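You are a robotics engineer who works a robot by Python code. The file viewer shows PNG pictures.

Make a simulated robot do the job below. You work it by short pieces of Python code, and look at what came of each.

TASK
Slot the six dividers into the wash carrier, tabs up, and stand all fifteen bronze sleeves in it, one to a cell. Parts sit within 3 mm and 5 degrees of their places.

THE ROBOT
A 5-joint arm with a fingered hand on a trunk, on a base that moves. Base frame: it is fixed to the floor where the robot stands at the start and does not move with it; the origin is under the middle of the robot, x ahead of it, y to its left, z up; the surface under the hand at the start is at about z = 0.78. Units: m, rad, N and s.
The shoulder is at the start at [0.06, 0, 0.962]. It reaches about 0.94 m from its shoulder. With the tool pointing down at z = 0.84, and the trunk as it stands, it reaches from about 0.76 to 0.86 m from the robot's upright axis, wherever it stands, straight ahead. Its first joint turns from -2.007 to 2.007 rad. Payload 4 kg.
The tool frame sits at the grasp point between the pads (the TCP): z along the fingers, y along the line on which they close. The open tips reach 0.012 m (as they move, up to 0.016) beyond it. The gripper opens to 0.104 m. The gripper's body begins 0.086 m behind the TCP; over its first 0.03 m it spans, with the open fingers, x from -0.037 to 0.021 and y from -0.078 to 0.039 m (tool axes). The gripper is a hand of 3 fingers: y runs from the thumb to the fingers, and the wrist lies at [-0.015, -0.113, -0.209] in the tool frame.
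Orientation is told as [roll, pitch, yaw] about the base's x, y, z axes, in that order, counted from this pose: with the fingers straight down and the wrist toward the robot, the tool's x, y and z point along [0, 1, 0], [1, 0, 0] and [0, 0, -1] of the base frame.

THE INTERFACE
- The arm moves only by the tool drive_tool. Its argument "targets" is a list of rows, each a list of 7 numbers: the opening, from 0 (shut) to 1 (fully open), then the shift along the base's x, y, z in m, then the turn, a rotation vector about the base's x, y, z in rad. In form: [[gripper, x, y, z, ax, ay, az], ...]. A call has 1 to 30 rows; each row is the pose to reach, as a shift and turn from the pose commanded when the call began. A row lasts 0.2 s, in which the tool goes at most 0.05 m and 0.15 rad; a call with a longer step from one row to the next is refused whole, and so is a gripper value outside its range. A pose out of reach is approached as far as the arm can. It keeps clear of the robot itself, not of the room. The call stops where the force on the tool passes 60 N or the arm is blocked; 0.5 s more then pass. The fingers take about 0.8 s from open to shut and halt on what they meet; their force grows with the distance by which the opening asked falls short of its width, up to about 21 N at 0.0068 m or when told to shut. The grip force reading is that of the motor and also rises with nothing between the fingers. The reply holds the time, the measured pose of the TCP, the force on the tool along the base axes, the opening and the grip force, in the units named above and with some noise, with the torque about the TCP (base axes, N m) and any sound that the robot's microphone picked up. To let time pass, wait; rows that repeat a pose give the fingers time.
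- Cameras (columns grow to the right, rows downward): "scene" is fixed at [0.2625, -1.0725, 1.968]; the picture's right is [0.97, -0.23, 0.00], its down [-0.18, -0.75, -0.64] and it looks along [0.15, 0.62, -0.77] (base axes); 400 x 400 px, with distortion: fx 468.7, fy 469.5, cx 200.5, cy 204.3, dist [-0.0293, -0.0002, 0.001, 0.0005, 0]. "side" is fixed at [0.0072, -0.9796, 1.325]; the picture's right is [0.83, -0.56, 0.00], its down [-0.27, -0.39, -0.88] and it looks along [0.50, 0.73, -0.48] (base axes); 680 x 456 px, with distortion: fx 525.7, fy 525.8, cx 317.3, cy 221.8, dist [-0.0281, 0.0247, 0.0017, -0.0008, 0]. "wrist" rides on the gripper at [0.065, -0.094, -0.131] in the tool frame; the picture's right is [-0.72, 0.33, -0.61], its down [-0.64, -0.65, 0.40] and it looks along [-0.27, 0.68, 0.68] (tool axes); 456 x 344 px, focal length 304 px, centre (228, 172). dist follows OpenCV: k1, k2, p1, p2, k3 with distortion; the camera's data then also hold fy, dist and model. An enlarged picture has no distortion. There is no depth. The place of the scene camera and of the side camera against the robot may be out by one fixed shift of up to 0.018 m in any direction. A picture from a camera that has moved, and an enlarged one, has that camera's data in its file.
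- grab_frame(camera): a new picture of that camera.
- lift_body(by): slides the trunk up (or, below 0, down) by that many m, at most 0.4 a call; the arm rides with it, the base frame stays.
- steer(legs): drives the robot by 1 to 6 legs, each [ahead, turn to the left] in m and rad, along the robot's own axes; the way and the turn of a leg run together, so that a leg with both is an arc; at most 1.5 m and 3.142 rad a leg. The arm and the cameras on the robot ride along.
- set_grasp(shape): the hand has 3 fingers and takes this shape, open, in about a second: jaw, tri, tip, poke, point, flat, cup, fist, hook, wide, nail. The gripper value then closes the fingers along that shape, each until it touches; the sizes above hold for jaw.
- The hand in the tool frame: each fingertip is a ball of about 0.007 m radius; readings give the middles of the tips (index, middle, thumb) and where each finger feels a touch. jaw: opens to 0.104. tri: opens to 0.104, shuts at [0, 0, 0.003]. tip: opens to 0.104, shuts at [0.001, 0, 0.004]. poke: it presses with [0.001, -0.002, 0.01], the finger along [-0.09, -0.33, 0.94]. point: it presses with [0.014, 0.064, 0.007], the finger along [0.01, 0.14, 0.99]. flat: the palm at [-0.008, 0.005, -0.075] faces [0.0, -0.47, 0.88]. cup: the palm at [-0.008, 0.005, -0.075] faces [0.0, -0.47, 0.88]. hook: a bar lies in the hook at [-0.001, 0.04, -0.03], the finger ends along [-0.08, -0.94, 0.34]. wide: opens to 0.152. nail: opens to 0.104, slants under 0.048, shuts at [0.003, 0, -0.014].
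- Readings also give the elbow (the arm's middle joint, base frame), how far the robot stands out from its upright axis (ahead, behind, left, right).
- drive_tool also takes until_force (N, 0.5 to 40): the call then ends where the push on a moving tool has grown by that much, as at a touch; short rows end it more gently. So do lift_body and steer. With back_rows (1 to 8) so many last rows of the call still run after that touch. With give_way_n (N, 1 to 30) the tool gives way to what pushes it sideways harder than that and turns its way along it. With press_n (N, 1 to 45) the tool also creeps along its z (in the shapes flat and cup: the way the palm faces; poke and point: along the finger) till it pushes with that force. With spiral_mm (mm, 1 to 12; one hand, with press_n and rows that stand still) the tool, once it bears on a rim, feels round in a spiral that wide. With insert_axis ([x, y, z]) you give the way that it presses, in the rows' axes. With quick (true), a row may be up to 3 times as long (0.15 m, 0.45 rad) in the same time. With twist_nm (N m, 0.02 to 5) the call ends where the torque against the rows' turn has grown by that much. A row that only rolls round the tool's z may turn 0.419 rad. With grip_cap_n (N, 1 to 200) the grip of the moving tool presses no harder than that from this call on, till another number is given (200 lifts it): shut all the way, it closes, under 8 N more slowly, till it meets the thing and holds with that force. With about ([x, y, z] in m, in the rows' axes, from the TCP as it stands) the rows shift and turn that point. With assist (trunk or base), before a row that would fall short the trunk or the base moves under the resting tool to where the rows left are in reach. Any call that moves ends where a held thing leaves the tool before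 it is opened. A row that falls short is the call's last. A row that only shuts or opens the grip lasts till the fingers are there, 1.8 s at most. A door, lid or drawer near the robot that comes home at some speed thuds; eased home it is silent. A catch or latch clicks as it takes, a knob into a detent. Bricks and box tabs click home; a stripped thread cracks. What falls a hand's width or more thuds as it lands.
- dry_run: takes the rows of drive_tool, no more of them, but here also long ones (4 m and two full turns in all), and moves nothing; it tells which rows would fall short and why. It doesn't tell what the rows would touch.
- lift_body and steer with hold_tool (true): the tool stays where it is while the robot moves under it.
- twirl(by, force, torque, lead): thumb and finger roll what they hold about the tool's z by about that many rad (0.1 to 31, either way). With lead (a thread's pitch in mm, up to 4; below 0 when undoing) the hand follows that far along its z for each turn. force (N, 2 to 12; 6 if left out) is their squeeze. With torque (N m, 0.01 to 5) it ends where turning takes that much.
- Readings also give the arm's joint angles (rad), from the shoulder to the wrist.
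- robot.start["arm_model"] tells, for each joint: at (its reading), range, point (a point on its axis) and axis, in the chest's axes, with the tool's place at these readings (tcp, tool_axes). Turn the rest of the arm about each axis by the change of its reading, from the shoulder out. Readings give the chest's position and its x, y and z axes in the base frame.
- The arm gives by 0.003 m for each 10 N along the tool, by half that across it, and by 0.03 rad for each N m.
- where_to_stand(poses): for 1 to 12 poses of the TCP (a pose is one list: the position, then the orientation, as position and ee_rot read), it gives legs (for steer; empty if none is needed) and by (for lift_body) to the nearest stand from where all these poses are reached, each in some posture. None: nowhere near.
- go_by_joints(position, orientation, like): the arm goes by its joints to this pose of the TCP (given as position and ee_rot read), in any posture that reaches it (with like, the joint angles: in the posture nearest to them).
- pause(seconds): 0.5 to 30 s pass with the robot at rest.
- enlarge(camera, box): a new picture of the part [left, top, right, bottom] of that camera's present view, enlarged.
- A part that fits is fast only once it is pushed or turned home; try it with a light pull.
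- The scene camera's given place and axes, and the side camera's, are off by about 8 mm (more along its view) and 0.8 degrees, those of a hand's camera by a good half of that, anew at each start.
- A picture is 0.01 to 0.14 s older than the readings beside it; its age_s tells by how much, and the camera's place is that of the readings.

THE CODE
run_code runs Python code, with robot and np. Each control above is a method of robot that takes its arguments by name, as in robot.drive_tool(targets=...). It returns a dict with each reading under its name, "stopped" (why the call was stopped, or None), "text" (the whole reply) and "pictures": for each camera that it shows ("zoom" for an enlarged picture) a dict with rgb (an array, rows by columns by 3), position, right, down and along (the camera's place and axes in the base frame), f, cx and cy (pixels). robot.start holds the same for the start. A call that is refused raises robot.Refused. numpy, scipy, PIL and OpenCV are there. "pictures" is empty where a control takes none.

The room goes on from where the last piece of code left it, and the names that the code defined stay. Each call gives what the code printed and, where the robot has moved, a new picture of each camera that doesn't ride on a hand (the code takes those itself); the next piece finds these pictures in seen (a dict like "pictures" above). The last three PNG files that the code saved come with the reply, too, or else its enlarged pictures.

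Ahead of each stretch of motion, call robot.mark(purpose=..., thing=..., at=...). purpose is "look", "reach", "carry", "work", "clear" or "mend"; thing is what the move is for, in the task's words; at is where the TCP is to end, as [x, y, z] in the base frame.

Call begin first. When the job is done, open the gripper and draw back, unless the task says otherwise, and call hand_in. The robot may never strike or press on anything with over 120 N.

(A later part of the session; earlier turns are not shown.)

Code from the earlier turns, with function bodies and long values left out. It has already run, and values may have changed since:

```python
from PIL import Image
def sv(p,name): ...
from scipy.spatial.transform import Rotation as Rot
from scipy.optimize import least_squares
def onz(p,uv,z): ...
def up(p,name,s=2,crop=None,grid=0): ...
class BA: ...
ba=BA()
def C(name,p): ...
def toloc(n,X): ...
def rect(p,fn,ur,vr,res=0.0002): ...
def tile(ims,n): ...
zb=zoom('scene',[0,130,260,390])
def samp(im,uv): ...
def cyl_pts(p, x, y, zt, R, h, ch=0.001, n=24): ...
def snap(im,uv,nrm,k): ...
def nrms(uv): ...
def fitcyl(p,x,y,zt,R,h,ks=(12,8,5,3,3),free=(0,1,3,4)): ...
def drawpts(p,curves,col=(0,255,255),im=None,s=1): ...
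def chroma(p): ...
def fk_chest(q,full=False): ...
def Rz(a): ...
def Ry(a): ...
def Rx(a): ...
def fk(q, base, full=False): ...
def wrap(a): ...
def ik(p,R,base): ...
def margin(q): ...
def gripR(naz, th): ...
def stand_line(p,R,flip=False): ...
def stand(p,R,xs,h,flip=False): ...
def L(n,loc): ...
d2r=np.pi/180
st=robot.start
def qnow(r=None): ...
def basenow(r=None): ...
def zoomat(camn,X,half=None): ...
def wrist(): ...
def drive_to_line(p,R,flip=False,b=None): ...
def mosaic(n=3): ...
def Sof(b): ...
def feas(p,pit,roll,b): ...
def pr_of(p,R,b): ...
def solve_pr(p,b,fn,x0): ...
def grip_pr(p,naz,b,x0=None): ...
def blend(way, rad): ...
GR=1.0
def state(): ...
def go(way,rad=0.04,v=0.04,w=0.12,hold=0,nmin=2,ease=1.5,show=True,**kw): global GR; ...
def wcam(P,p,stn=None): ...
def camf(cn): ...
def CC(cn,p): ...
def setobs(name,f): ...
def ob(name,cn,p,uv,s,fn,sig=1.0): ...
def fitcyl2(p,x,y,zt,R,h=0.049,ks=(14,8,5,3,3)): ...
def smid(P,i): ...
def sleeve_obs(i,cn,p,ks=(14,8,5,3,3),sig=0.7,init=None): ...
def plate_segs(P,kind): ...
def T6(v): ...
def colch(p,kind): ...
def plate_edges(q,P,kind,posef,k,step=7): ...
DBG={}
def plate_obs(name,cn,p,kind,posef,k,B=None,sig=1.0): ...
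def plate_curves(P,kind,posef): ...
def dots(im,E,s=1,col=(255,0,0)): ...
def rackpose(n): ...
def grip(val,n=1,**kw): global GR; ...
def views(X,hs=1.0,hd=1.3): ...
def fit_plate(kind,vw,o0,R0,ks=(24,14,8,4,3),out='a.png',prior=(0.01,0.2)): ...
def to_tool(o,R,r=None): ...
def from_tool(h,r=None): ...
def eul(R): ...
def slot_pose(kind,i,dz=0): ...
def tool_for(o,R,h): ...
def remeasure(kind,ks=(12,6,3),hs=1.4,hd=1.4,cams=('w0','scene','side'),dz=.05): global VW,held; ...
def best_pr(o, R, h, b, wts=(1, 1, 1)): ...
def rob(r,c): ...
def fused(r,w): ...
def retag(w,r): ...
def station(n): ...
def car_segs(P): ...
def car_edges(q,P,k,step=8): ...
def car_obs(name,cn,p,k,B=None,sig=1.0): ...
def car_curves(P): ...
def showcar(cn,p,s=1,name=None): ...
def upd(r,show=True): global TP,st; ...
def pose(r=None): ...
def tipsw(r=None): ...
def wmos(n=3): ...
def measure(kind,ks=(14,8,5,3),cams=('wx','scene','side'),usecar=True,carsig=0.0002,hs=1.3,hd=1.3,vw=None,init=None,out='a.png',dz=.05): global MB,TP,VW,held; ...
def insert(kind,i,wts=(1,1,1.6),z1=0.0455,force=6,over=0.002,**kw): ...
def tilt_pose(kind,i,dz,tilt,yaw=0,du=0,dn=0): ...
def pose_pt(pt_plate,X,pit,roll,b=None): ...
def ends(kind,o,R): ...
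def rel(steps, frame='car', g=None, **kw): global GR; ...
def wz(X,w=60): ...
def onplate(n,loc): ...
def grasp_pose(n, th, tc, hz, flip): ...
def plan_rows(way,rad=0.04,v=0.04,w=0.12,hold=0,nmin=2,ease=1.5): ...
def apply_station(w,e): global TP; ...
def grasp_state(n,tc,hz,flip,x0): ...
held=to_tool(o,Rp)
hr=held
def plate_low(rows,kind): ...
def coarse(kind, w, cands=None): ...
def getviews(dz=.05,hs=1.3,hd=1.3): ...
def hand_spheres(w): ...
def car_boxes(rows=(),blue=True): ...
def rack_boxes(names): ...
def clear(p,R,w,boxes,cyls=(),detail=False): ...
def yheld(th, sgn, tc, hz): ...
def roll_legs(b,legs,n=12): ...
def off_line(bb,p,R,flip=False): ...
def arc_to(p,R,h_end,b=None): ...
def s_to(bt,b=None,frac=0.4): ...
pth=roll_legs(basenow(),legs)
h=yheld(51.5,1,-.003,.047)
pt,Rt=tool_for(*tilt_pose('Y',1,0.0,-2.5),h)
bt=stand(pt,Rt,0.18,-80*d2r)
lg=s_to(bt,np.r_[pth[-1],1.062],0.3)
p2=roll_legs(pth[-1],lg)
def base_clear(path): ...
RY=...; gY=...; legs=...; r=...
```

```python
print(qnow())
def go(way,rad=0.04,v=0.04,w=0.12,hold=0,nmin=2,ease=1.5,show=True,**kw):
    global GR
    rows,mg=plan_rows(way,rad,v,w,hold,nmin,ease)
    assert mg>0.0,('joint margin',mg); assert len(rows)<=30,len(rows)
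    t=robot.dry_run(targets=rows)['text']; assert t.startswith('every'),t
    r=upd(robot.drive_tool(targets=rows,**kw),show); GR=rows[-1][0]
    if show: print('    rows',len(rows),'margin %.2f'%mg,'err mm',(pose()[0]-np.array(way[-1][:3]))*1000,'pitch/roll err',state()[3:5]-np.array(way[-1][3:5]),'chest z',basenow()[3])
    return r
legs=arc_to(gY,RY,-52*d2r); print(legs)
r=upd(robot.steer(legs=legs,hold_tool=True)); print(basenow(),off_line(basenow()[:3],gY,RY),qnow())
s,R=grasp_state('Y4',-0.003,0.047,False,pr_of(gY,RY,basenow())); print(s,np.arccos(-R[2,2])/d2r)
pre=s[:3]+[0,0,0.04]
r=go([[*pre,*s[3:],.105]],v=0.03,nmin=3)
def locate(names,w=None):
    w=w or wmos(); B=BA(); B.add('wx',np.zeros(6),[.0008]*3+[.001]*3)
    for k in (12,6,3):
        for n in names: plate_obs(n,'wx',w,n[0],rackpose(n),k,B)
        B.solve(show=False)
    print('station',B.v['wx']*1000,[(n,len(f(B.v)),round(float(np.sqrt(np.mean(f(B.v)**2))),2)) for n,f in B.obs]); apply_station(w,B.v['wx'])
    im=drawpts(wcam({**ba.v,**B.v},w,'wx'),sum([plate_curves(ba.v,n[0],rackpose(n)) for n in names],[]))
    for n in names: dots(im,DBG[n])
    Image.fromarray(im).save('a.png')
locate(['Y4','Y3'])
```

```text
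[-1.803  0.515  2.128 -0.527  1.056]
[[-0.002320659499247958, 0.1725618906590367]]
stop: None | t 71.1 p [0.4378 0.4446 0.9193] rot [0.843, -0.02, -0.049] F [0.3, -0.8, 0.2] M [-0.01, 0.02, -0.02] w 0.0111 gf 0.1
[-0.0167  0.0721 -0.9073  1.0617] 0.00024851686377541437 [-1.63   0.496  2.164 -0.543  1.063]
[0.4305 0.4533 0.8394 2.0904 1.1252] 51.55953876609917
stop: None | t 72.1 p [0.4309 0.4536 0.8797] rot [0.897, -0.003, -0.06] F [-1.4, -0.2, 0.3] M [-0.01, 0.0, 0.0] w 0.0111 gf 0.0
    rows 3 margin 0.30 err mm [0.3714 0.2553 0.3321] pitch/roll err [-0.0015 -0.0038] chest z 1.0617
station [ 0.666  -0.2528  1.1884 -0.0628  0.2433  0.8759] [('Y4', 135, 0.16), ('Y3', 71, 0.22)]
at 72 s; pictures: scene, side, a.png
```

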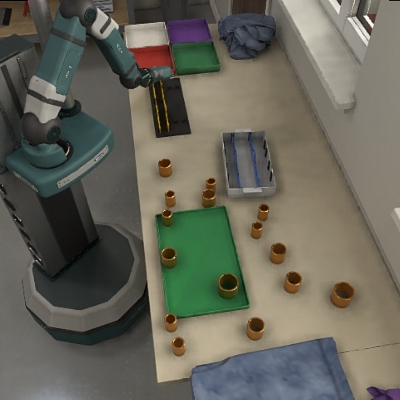

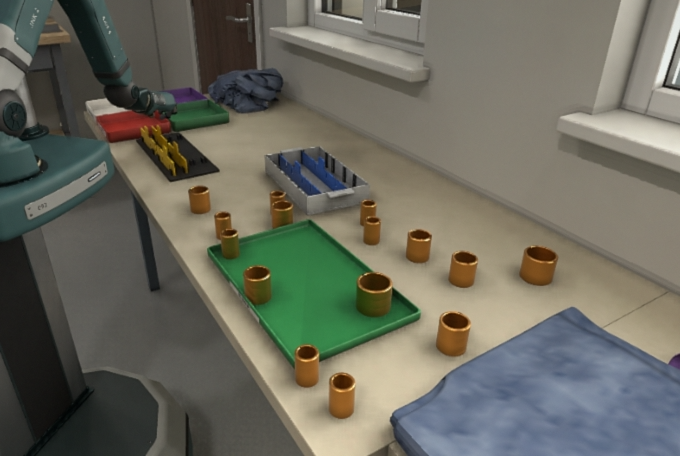

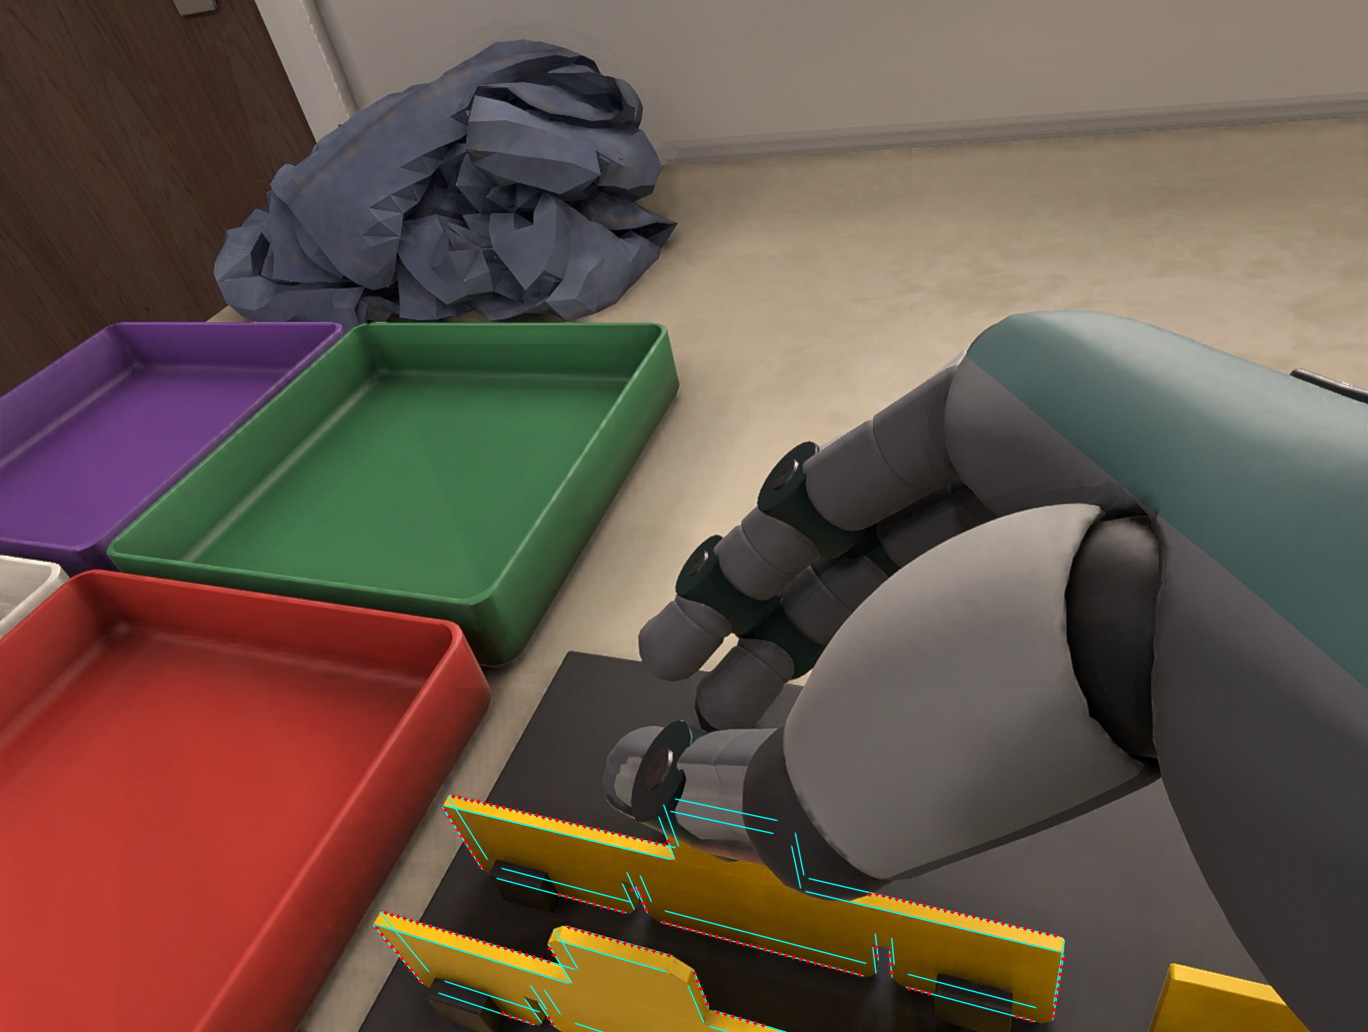

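```python
def pick_plate(n,others,hz=0.0465,tc=-0.003):
    global held,hr
    s,R=grasp_state(n,tc,hz,False,state()[3:5]); print(s,'clear',clear(s[:3],R,11,rack_boxes(others)) if others else '')
    r=go([[*(s[:3]+[0,0,.024]),*s[3:],0.105],[*s,0.105]],0.01,v=0.02)
    o,Rp=rackpose(n)(ba.v); print('tips in plate frame',np.round((tipsw()-o)@Rp*1000,1).tolist())
    assert r['stopped'] is None and np.linalg.norm(r['wrist_force'])<3
    r=grip(0.0,grip_cap_n=10); print('tips in plate frame',np.round((tipsw()-o)@Rp*1000,1).tolist()); held=to_tool(o,Rp); hr=held
    return len(r.get('touch',[]))
robot.mark(purpose='reach',thing='first yellow divider',at=[float(x) for x in s[:3]])
nt=pick_plate('Y4',['Y1','Y2','Y3'])
if nt==3:
    robot.mark(purpose='carry',thing='first yellow divider',at=[float(x) for x in L('car',[-.003,-.0195,.056])])
    s0=state(); S=Sof(basenow()); u1=s0.copy(); u1[2]+=0.085; e=u1.copy(); e[:2]=S[:2]+0.58*np.array([np.cos(.1),np.sin(.1)]); e[2]=0.935
    r=go([u1,e],0.035,v=0.04,ease=2)
    vw=getviews(.03,1,1); o,R=measure('Y',ks=(24,14,8,5,3),usecar=False,vw=vw,init=coarse('Y',vw['wx']))
    pt,Rt=tool_for(*tilt_pose('Y',1,0.0,-2.5),held); print('psi',stand_line(pt,Rt)[1]/d2r,clear(pt,Rt,0,car_boxes()))
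```

```text
[0.4305 0.4533 0.8389 2.0906 1.1249] clear (np.float64(3.4), 'Y3tab', 'thumb0')
stop: None | t 73.3 p [0.4297 0.4547 0.8378] rot [0.902, 0.003, -0.063] F [0.1, -0.5, 0.1] M [0.02, 0.0, 0.03] w 0.0111 gf 0.0
    rows 4 margin 0.31 err mm [-0.7564  1.3804 -1.0669] pitch/roll err [0.0009 0.0051] chest z 1.0617
tips in plate frame [[12.0, 3.8, 52.0], [11.5, -6.9, 38.0], [-13.7, -0.5, 48.2]]
stop: None | t 74.4 p [0.4299 0.4546 0.8382] rot [0.902, 0.003, -0.063] F [-0.3, 0.0, -0.5] M [-0.01, -0.01, 0.03] w 0.0 gf 10.1
    {'mean force': [0.12, -0.1, -0.14], 'touch': [[0.0066, 0.0022, 0.0032], [-0.0105, 0.002, 0.0051], [-0.0004, -0.001, 0.0029]]}
    tips [[0.0052, 0.0073, 0.0042], [-0.0117, 0.0079, 0.0056], [-0.0006, -0.0056, 0.0025]]
tips in plate frame [[6.7, 3.5, 51.4], [7.2, -5.9, 37.3], [-6.3, -1.4, 47.9]]
stop: None | t 78.0 p [0.5962 0.0814 0.9354] rot [0.9, 0.004, -0.777] F [-0.3, 0.5, 0.7] M [-0.03, 0.01, -0.02] w 0.0 gf 9.5
    {'touch': [[0.006, 0.0027, 0.0025], [-0.0114, 0.0015, 0.0041], [0.0003, -0.0018, 0.0028]]}
    rows 15 margin 0.24 err mm [-1.1725 -1.2942  0.3886] pitch/roll err [ 0.001  -0.0002] chest z 1.0617
coarse (np.float64(3.0), np.float64(0.0), np.float64(6.0))
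hwx 139 0.23 hscene 43 0.40 hside 40 0.29 | sd [0.31 0.55 0.34 2.27 3.14 1.13] wx [ 0.4  0.1  0.6  0.  -0.   0.5]
in carrier [-68.075   93.0251 104.2425] deg [ 0.4855  5.2047 54.6159] | in tool [-36.6714  -3.804   34.2706] turned in hand deg [ 0.5652  5.2754 -0.4439]
psi -55.956555514712775 (np.float64(4.7), 'bluetab', 'thumb1')
at 78 s; pictures: scene, side, a.png
```

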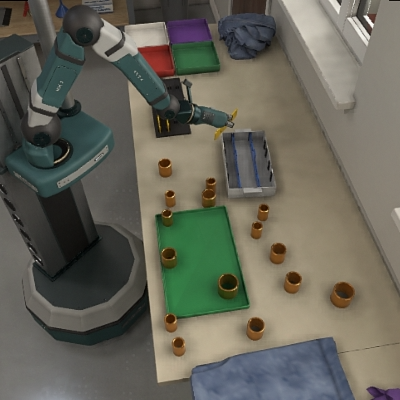

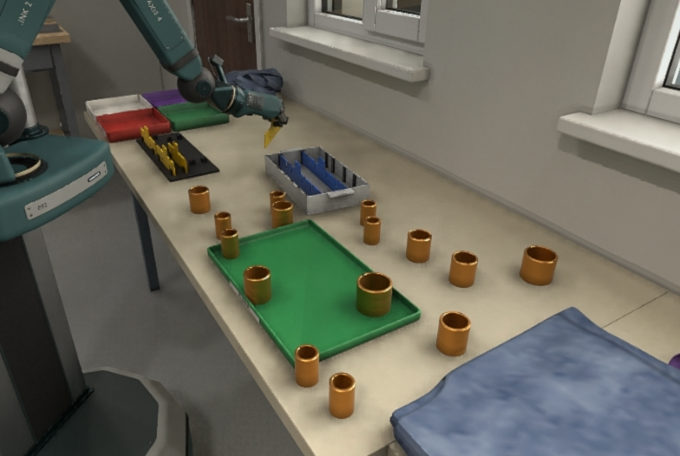

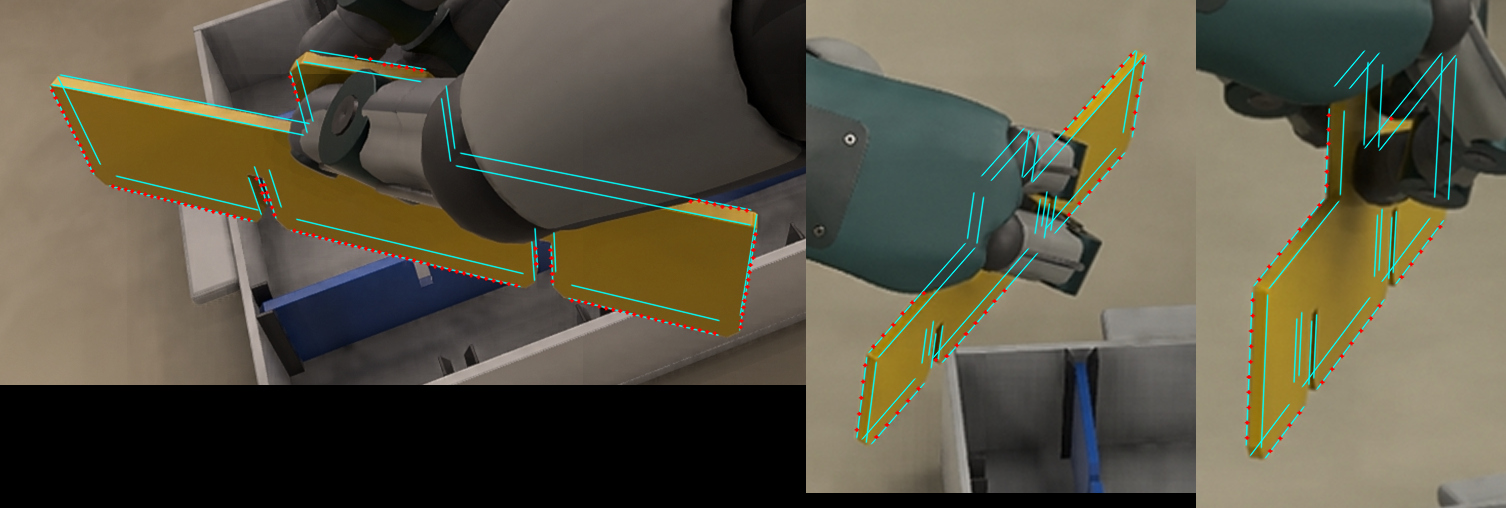

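```python
def k_to(bt,t1,a1=-0.12,b=None):
    b=basenow() if b is None else b; T=wrap(bt[2]-b[2]); mk=lambda v:[[a1,t1],[v[0],0],[v[1],T-t1]]
    v=least_squares(lambda v:roll_legs(b,mk(v))[-1,:2]-bt[:2],[-.5,.1]).x; return [[float(a),float(t)] for a,t in mk(v)]
pt,Rt=tool_for(*tilt_pose('Y',1,0.05,-2.5),held); bt=stand(pt,Rt,0.195,-35*d2r); print(bt,ik(pt,Rt,[*bt,1.062]))
for t1 in(-44,-48,-52):
    lg=k_to(bt,t1*d2r); print(t1,np.round(lg,3).tolist(),base_clear(roll_legs(basenow(),lg)))
```

```text
[ 0.1459  0.5977 -0.6109] (array([ 0.3658,  0.8751,  1.5654, -0.3759,  1.0127]), np.float64(-5.334750803282547e-17), np.True_)
-44 [[-0.12, -0.768], [-0.687, 0.0], [0.312, 1.064]] (np.float64(0.117), np.float64(0.415))
-48 [[-0.12, -0.838], [-0.622, 0.0], [0.229, 1.134]] (np.float64(0.098), np.float64(0.389))
-52 [[-0.12, -0.908], [-0.564, 0.0], [0.153, 1.204]] (np.float64(0.052), np.float64(0.383))
at 78 s; pictures: none, as the robot has not moved
```

```python
print('sim t', st['time'], pose()[0], basenow(), GR)
b=basenow(); S=Sof(b); s0=state(); az=b[2]+0.15; m=s0.copy(); a0=np.arctan2(*(s0[:2]-S[:2])[::-1])
m[:2]=S[:2]+0.63*np.array([np.cos((az+a0)/2),np.sin((az+a0)/2)]); e=s0.copy(); e[:2]=S[:2]+0.62*np.array([np.cos(az),np.sin(az)])
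robot.mark(purpose='carry',thing='first yellow divider',at=[float(x) for x in pt])
r=go([m,e],0.2,v=0.045,ease=2)
lg=k_to(bt,-48*d2r); print(lg,base_clear(roll_legs(basenow(),lg)))
r=upd(robot.steer(legs=lg)); print(basenow(),'off line',off_line(basenow()[:3],pt,Rt))
vw=getviews(.03,1,1); o,R=measure('Y',ks=(24,14,8,5,3),usecar=False,vw=vw)
pt,Rt=tool_for(*tilt_pose('Y',1,0.05,-2.5),held); print('psi',stand_line(pt,Rt)[1]/d2r,'off line',off_line(basenow()[:3],pt,Rt),ik(pt,Rt,basenow()))
print(best_pr(*tilt_pose('Y',1,0.05,-2.5),held,basenow()))
```

```text
sim t 78.0 [0.5966 0.0816 0.936 ] [-0.0167  0.0721 -0.9073  1.0617] 0.0
stop: None | t 81.3 p [ 0.471  -0.4005  0.9346] rot [0.905, 0.007, -1.626] F [-1.0, -1.1, -1.1] M [-0.02, 0.02, 0.03] w 0.0 gf 10.2
    {'touch': [[0.006, 0.0019, 0.0033], [-0.0112, 0.0016, 0.004], [0.0004, -0.0016, 0.0032]]}
    rows 14 margin 0.34 err mm [ 0.195   0.5387 -1.4382] pitch/roll err [-0.0006  0.0047] chest z 1.0617
[[-0.12, -0.8377580409572782], [-0.6223274761038633, 0.0], [0.22882059746172684, 1.1341462948138228]] (np.float64(0.098), np.float64(0.389))
stop: None | t 90.2 p [0.75   0.2879 0.9335] rot [0.9, 0.003, -1.327] F [0.0, 0.4, -0.4] M [-0.02, -0.02, -0.02] w 0.0 gf 9.7
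    {'touch': [[0.0059, 0.0018, 0.0025], [-0.0105, 0.0013, 0.0037], [-0.0011, -0.001, 0.0034]]}
[ 0.1446  0.5982 -0.6093  1.0619] off line 0.0006522270829073782
hwx 172 0.13 hscene 65 0.38 hside 68 0.18 | sd [0.25 0.38 0.19 1.58 3.03 1.33] wx [ 0.3 -0.   0.9 -0.  -0.1  0.2]
in carrier [ 53.9792 320.5524 102.1173] deg [ 0.8566  3.7093 23.8329] | in tool [-36.7268  -2.6989  35.0987] turned in hand deg [ 0.2964 -1.5064  0.8439]
psi -56.42908931443021 off line 0.006407602286027079 (array([ 0.3638,  0.8723,  1.5534, -0.3389,  1.0343]), np.float64(-0.01022925709341708), np.True_)
(array([ 0.6436, -0.034 ,  0.8876,  2.0869,  1.033 ]), array([0.1619, 0.1381, 0.3536]))
at 90 s; pictures: scene, side, a.png
```

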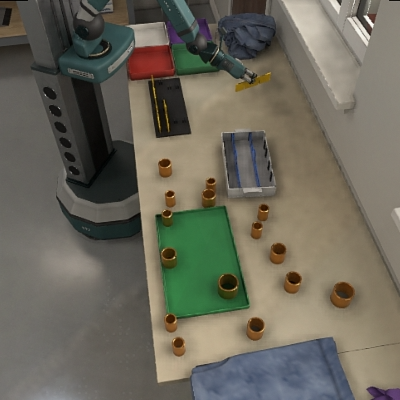

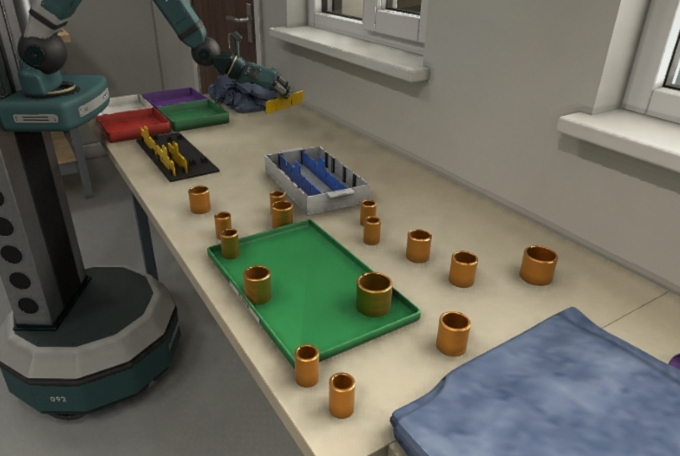

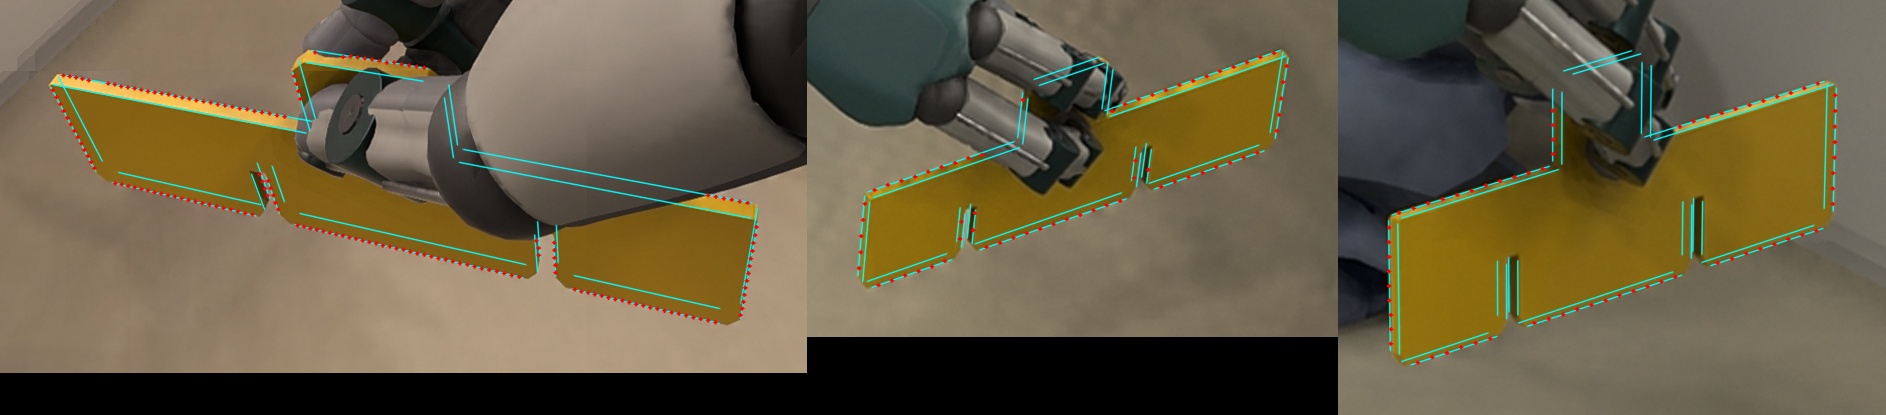

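```python
def hover_y(i,tilt=-2.5,wts=(1,1,1),via=None):
    s,e=best_pr(*tilt_pose('Y',i,0.05,tilt),held,basenow(),wts); print('turn error',e)
    s=pose_pt([0,0.0745,0],L('car',[.0735,ba.v['gy'][i],.0457+.004]),*s[3:])
    way=[[*(s[:3]+[0,0,0.036]),*s[3:],0],[*s,0]]
    if via is not None: way=[via]+way
    rows,_=plan_rows(way,0.02,0.04,0.1,ease=2); print('lowest',np.round(plate_low(rows,'Y')[-8:],3).tolist())
    r=go(way,0.02,v=0.04,w=0.1,ease=2)
    o,R=measure('Y',ks=(20,12,8,5,3),hs=1.1,hd=1.1,dz=.04); ends('Y',o,R); return o,R
o,R=hover_y(1)
```

```text
turn error [0.1619 0.1381 0.3536]
lowest [[0.704, 0.148, 0.929, 0.877], [0.692, 0.113, 0.927, 0.875], [0.68, 0.078, 0.926, 0.874], [0.669, 0.043, 0.924, 0.872], [0.657, 0.008, 0.923, 0.87], [0.645, -0.026, 0.919, 0.865], [0.643, -0.034, 0.895, 0.841], [0.643, -0.034, 0.885, 0.831]]
stop: None | t 92.9 p [ 0.6422 -0.0334  0.8845] rot [0.848, -0.059, -1.737] F [-0.4, 0.6, -0.2] M [-0.02, 0.0, -0.01] w 0.0 gf 9.9
    {'touch': [[0.0057, 0.0021, 0.0027], [-0.0107, 0.0008, 0.0037], [-0.0004, -0.0016, 0.0026]]}
    rows 12 margin 0.49 err mm [-0.41    0.8025 -0.7872] pitch/roll err [-0.0013  0.0022] chest z 1.0619
hwx 168 0.21 cwx 145 0.27 hscene 65 0.29 cscene 121 0.20 hside 105 0.30 cside 142 0.35 | sd [0.13 0.18 0.11 1.6  3.19 1.49] wx [ 0.8 -0.4  0.1 -0.4 -0.2  0.6]
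carrier moved [-0.0124  0.0213  0.213 ]
in carrier [ -0.3584 -18.2886  53.2802] deg [-2.3194  0.4756  0.091 ] | in tool [-35.8256  -3.5103  34.3198] turned in hand deg [-0.1051  0.3462 -0.0997]
   +end bottom [ 74.0982 -18.1453  50.2646]   -end bottom [-74.8149 -18.4319  56.2958]   +end top [ 75.5556 -18.4415  86.2339]   -end top [-73.3575 -18.7281  92.2651]
at 93 s; pictures: scene, side
```

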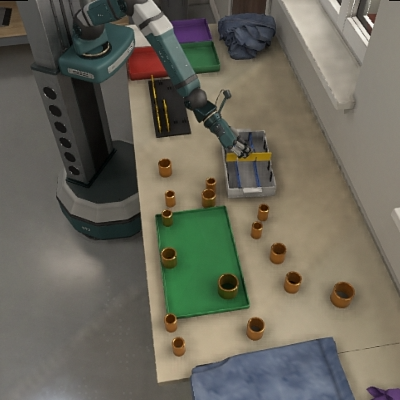

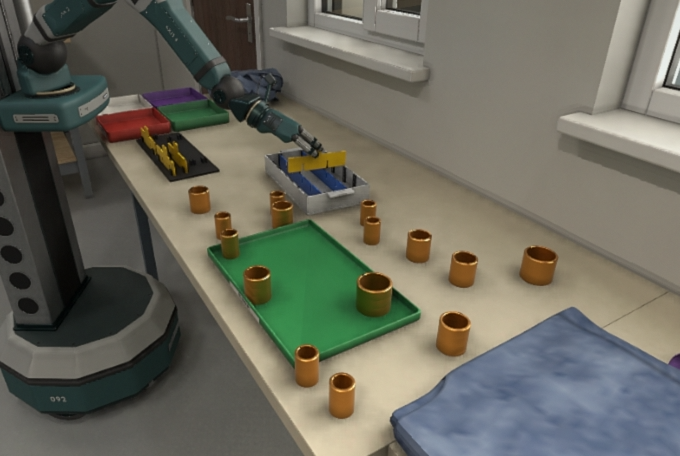

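```python
def dip_y(i,o,R):
    a=toloc('car',o+R@[0,.0745,0])[0]*1000; b=toloc('car',o+R@[0,-.0745,0])[0]*1000; gy=ba.v['gy'][i]*1000
    dy=gy-(a[1]+b[1])/2; dz=min(47.3-b[2],-3); x1=min(74.0-a[0],0.6); x2=74.85-a[0]; print('dip',x1,x2,dy,dz)
    r=rel([[x1,dy,dz*.3],[x1,dy,dz*.7],[(x1+x2)/2,dy,dz*.93],[x2,dy,dz]],until_force=5)
    o,R=measure('Y',carsig=0.0003,hs=1.1,hd=1.1,dz=.04); ends('Y',o,R); return o,R
o,R=dip_y(1,o,R)
print(clear(pose()[0]-[0,0,.039],pose()[1],0,car_boxes()))
up(zoomat('side',o+[0,0,.02]),'b.png',2)
```

```text
dip -0.08048310811139459 0.7695168918885997 -0.9469719560340799 -8.995074895530983
stop: None | t 94.1 p [ 0.6425 -0.0348  0.876 ] rot [0.848, -0.059, -1.738] F [-0.1, -0.2, 0.5] M [0.0, 0.01, 0.02] w 0.0 gf 9.2
    {'touch': [[0.0056, 0.0014, 0.0035], [-0.0111, 0.0003, 0.004], [0.0003, -0.0014, 0.0029]]}
hwx 168 0.20 cwx 160 0.25 hscene 64 0.31 cscene 126 0.17 hside 104 0.26 cside 141 0.37 | sd [0.14 0.18 0.11 1.59 3.22 1.47] wx [ 0.8 -0.8 -0.1 -0.4 -0.2  0.3]
carrier moved [-0.0313  0.0806  0.5691]
in carrier [  0.0895 -20.0959  44.3739] deg [-2.3372  0.731   0.2609] | in tool [-35.9551  -3.5566  34.4342] turned in hand deg [0.0049 0.254  0.2156]
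   +end bottom [ 74.5443 -19.7181  41.3353]   -end bottom [-74.3653 -20.4736  47.4125]   +end top [ 76.0144 -20.1703  77.3025]   -end top [-72.8952 -20.9259  83.3796]
(np.float64(5.2), 'bluetab', 'thumb1')
at 94 s; pictures: scene, side, b.png
```

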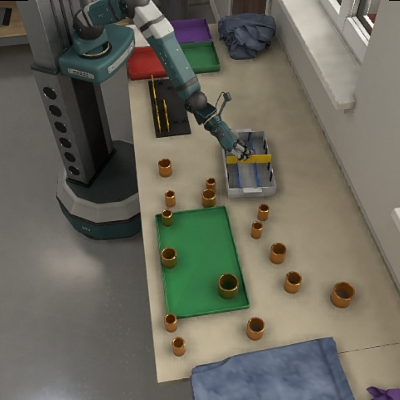

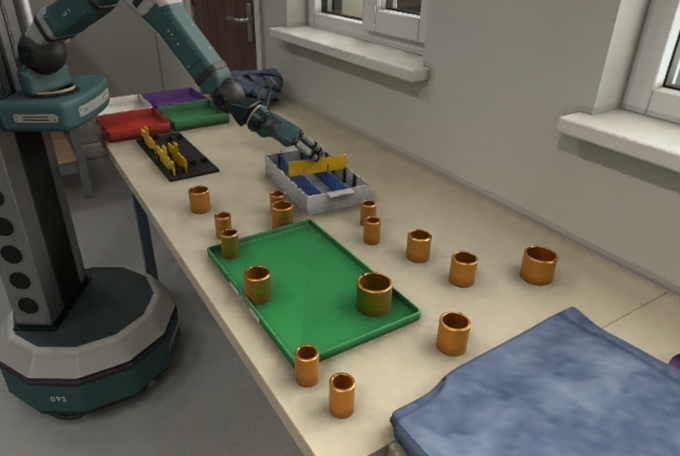

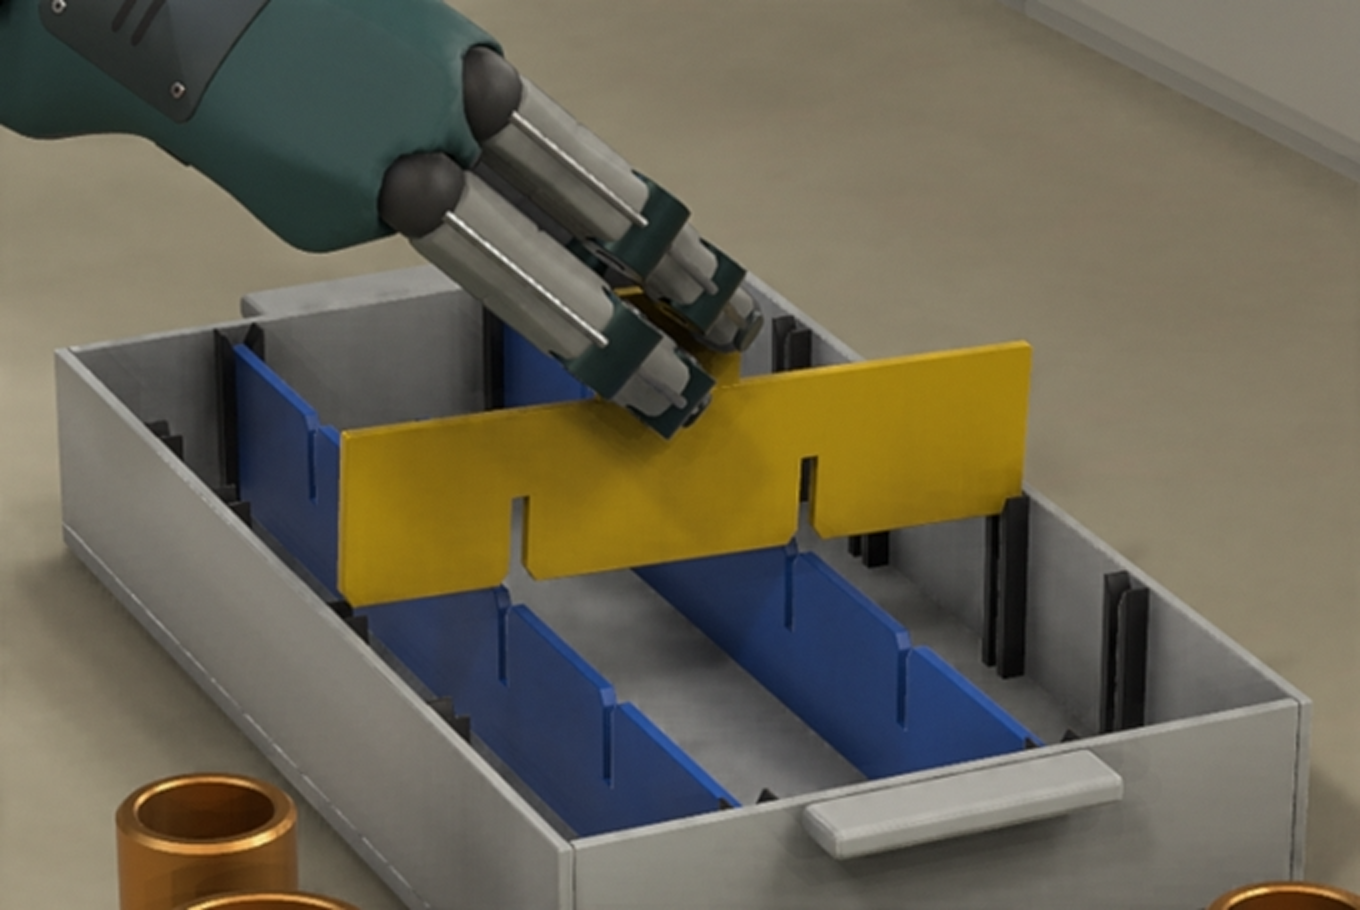

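```python
def slide_y(i,o,R):
    c=toloc('car',o)[0]*1000; pin=toloc('car',o+R@[0,0,.047])[0]*1000; gy=ba.v['gy'][i]*1000
    dy0=gy-c[1]; dy1=gy-pin[1]; dx1=-pin[0]; D=c[2]-5+0.8; zs=[3,7,11,16,21,26,31,D-5,D-2,D]
    steps=[[dx1*max(z-7,0)/(D-7),dy0+(dy1-dy0)*max(z-7,0)/(D-7),-z] for z in zs]; print(np.round(steps[-1],1))
    r=rel(steps,until_force=6)
    o,R=measure('Y',carsig=0.0003,hs=1.1,hd=1.1,dz=.03); ends('Y',o,R); return o,R
o,R=slide_y(1,o,R)
up(zoomat('side',o+[0,0,.04]),'b.png',2)
```

```text
[ -2.    1.5 -40.2]
stop: None | t 96.5 p [ 0.6408 -0.0333  0.8367] rot [0.848, -0.058, -1.736] F [0.0, 0.2, 1.5] M [0.06, -0.03, 0.0] w 0.0 gf 9.4
    {'touch': [[0.0058, 0.0021, 0.003], [-0.0106, 0.0008, 0.0042], [0.0001, -0.0018, 0.0037]]}
hwx 103 0.17 cwx 226 0.21 hscene 47 0.36 cscene 152 0.19 hside 47 0.22 cside 165 0.29 | sd [0.17 0.15 0.11 1.5  2.66 1.36] wx [ 1.3 -0.6  0.4 -0.4 -0.2 -0.1]
carrier moved [ 0.0507 -0.0614  0.0277]
in carrier [ -4.1762 -18.8883   5.7713] deg [-0.0422  0.2723 -0.1131] | in tool [-37.6872  -3.207   32.0979] turned in hand deg [ 2.1863 -0.4692 -0.4364]
   +end bottom [ 70.3414 -19.0352   5.7164]   -end bottom [-78.6938 -18.7415   5.8262]   +end top [ 70.3675 -19.2063  41.716 ]   -end top [-78.6676 -18.9126  41.8257]
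at 97 s; pictures: scene, side, b.png
```

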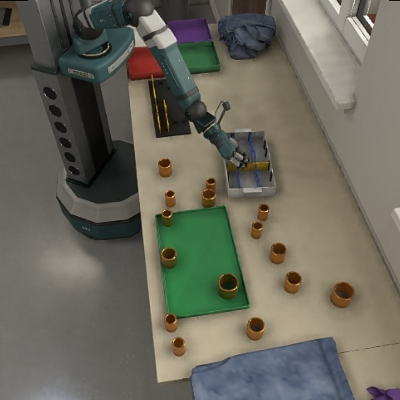

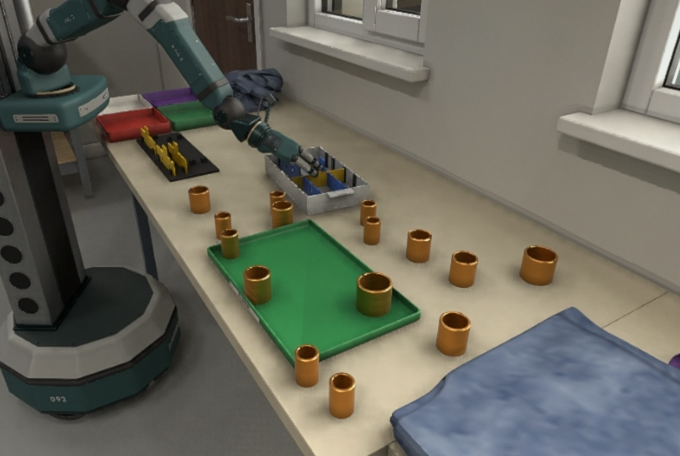

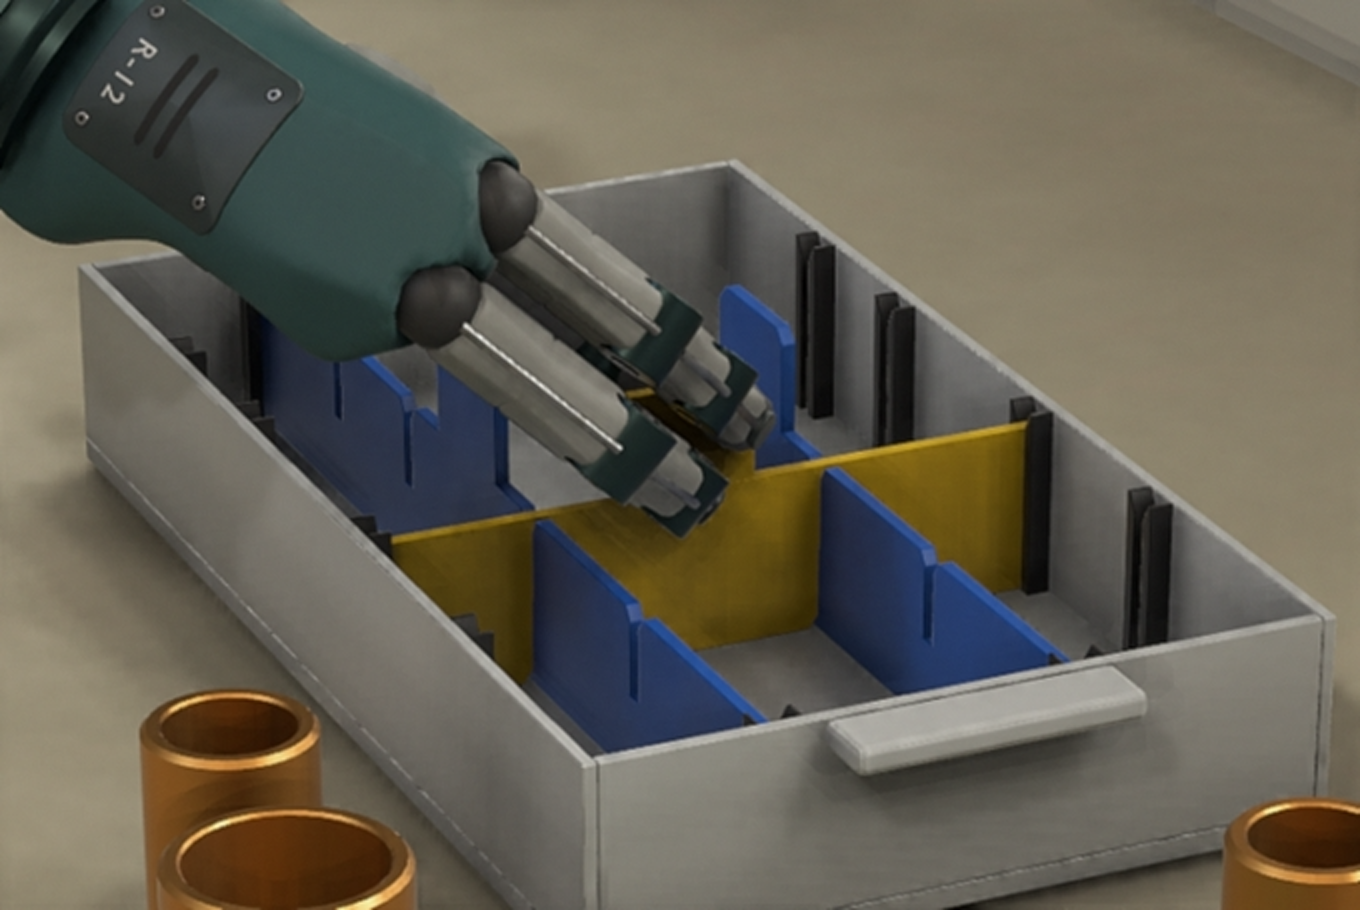

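```python
def inv_legs_here(X,b,b2):
    # where a point that is to be at X with the base at b2 lies while the base is at b
    return np.r_[b[:2]+Rz(b[2]-b2[2])[:2,:2]@(np.array(X[:2])-b2[:2]),X[2]]
def path_clear(way,rad,boxes,w,cyls=(),**kw):
    rows,_=plan_rows(way,rad,0.008,0.03,**kw); p0,R0=pose()
    return min(clear(p0+rw[1:4],Rot.from_rotvec(rw[4:]).as_matrix()@R0,w,boxes,cyls) for rw in rows)
gY,RY=grasp_pose('Y2',-40.5,-0.009,0.0465,False); b=basenow()
bt=stand(gY,RY,0.02,-35*d2r); print('ideal',bt)
d=-0.22; legs=[[d,0.]]
sol=least_squares(lambda t:off_line(roll_legs(b,[[d,t[0]]])[-1],gY,RY),[0.]).x[0]; legs=[[d,float(sol)]]; pth=roll_legs(b,legs); b2=np.r_[pth[-1],b[3]]; print(legs,b2,base_clear(pth),ik(gY,RY,b2))
o,Rp=rackpose('Y2')(ba.v); print('tips',np.round((np.array([[.006,0,.004],[-.011,0,.0035],[0,0,.003]])@RY.T+gY-o)@Rp*1000,1).tolist(),clear(gY,RY,11,rack_boxes(['Y1','Y3'])))
gY3,RY3=grasp_pose('Y2',-40.5,-0.003,0.0465,False); print('tips',np.round((np.array([[.006,0,.004],[-.011,0,.0035],[0,0,.003]])@RY3.T+gY3-o)@Rp*1000,1).tolist(),clear(gY3,RY3,11,rack_boxes(['Y1','Y3'])))
for g_,R_ in((gY,RY),(gY3,RY3)):
    h=(R_.T@(o-g_),R_.T@Rp); pt,Rt=tool_for(*tilt_pose('Y',2,0.0,-2.5),h); print(stand_line(pt,Rt)[1]/d2r,clear(pt,Rt,11,car_boxes([1])))
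```

```text
ideal [-0.0291  0.7576 -0.6109]
[[-0.22, -0.5709565363190423]] [ 0.0086  0.7675 -1.1802  1.062 ] (np.float64(0.118), np.float64(0.426)) (array([-0.4067,  0.615 ,  2.1312, -0.5227, -0.957 ]), np.float64(1.76086473150806e-13), np.True_)
tips [[-0.0, -15.2, 40.7], [0.0, -2.6, 52.1], [-0.0, -11.3, 45.3]] (np.float64(7.1), 'Y1tab', 'thumb0')
tips [[-0.0, -9.2, 40.7], [0.0, 3.4, 52.1], [-0.0, -5.3, 45.3]] (np.float64(3.9), 'Y1tab', 'thumb0')
41.392562526774434 (np.float64(3.6), 'bluetab', 'thumb1')
41.392562526774434 (np.float64(7.9), 'bluetab', 'thumb1')
at 97 s; pictures: none, as the robot has not moved
```

```python
gY,RY=gY3,RY3
sol=least_squares(lambda t:off_line(roll_legs(b,[[d,t[0]]])[-1],gY,RY),[0.]).x[0]; legs=[[d,float(sol)]]; b2=np.r_[roll_legs(b,legs)[-1],b[3]]; prr=pr_of(gY,RY,b2)
robot.mark(purpose='clear',thing='first yellow divider',at=[float(x) for x in pose()[0]+[0,0,.08]])
r=rel([[0,0,.2],[0,0,.4],[0,0,.6]],g=0.105); assert r['grip_force']<2 and 'touch' not in r
s0=state(); S=Sof(b); u1=s0.copy(); u1[2]+=0.09; e=np.r_[S[:2]+0.55*np.array([np.cos(-20*d2r),np.sin(-20*d2r)]),0.92,prr,.105]
way=[u1,e]; print(path_clear(way,0.04,car_boxes([1])+rack_boxes(['Y1','Y2','Y3']),11)) 
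robot.mark(purpose='reach',thing='second yellow divider',at=[float(x) for x in gY])
r=go(way,0.04,v=0.04,w=0.135)
r=upd(robot.steer(legs=legs)); print(basenow(),off_line(basenow()[:3],gY,RY))
s,R=grasp_state('Y2',-0.003,0.0465,False,prr); print(s,np.arccos(-R[2,2])/d2r); pre=s[:3]+[0,0,0.04]
r=go([[*(pre+[0,0,0.015]),*s[3:],.105],[*pre,*s[3:],.105]],0.015,v=0.035)
locate(['Y2','Y1'])
```

```text
stop: None | t 97.9 p [ 0.6415 -0.0329  0.836 ] rot [0.847, -0.061, -1.736] F [-0.1, 0.6, 0.7] M [-0.01, -0.02, -0.04] w 0.0094 gf 0.1
(np.float64(2.2), 'yeltab1', 'index0')
stop: None | t 102.8 p [0.7095 0.3754 0.9209] rot [-0.705, 0.004, 0.403] F [-0.1, -0.3, -0.3] M [0.0, -0.01, 0.0] w 0.0094 gf 0.1
    rows 22 margin 0.37 err mm [-0.9379 -0.3064  0.9236] pitch/roll err [ 0.003  -0.0045] chest z 1.0619
stop: None | t 104.9 p [0.4016 0.3025 0.9208] rot [-0.703, 0.004, -0.077] F [0.1, 0.1, -0.1] M [0.0, 0.01, 0.03] w 0.0094 gf 0.1
[ 0.0023  0.7597 -1.0872  1.0612] 0.00021279237338594372
[ 0.4209  0.2971  0.8358  2.2238 -0.9564] 40.46609822136624
stop: None | t 106.0 p [0.4213 0.2974 0.8749] rot [-0.704, 0.003, -0.064] F [0.0, -0.5, -0.3] M [-0.01, 0.04, -0.02] w 0.0094 gf 0.1
    rows 3 margin 0.38 err mm [ 0.4318  0.2848 -0.94  ] pitch/roll err [0.0039 0.0021] chest z 1.0612
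station [-0.1347 -0.4893  1.0633 -0.1707  0.3851 -0.3033] [('Y2', 119, 0.28), ('Y1', 151, 0.15)]
at 106 s; pictures: scene, side, a.png
```

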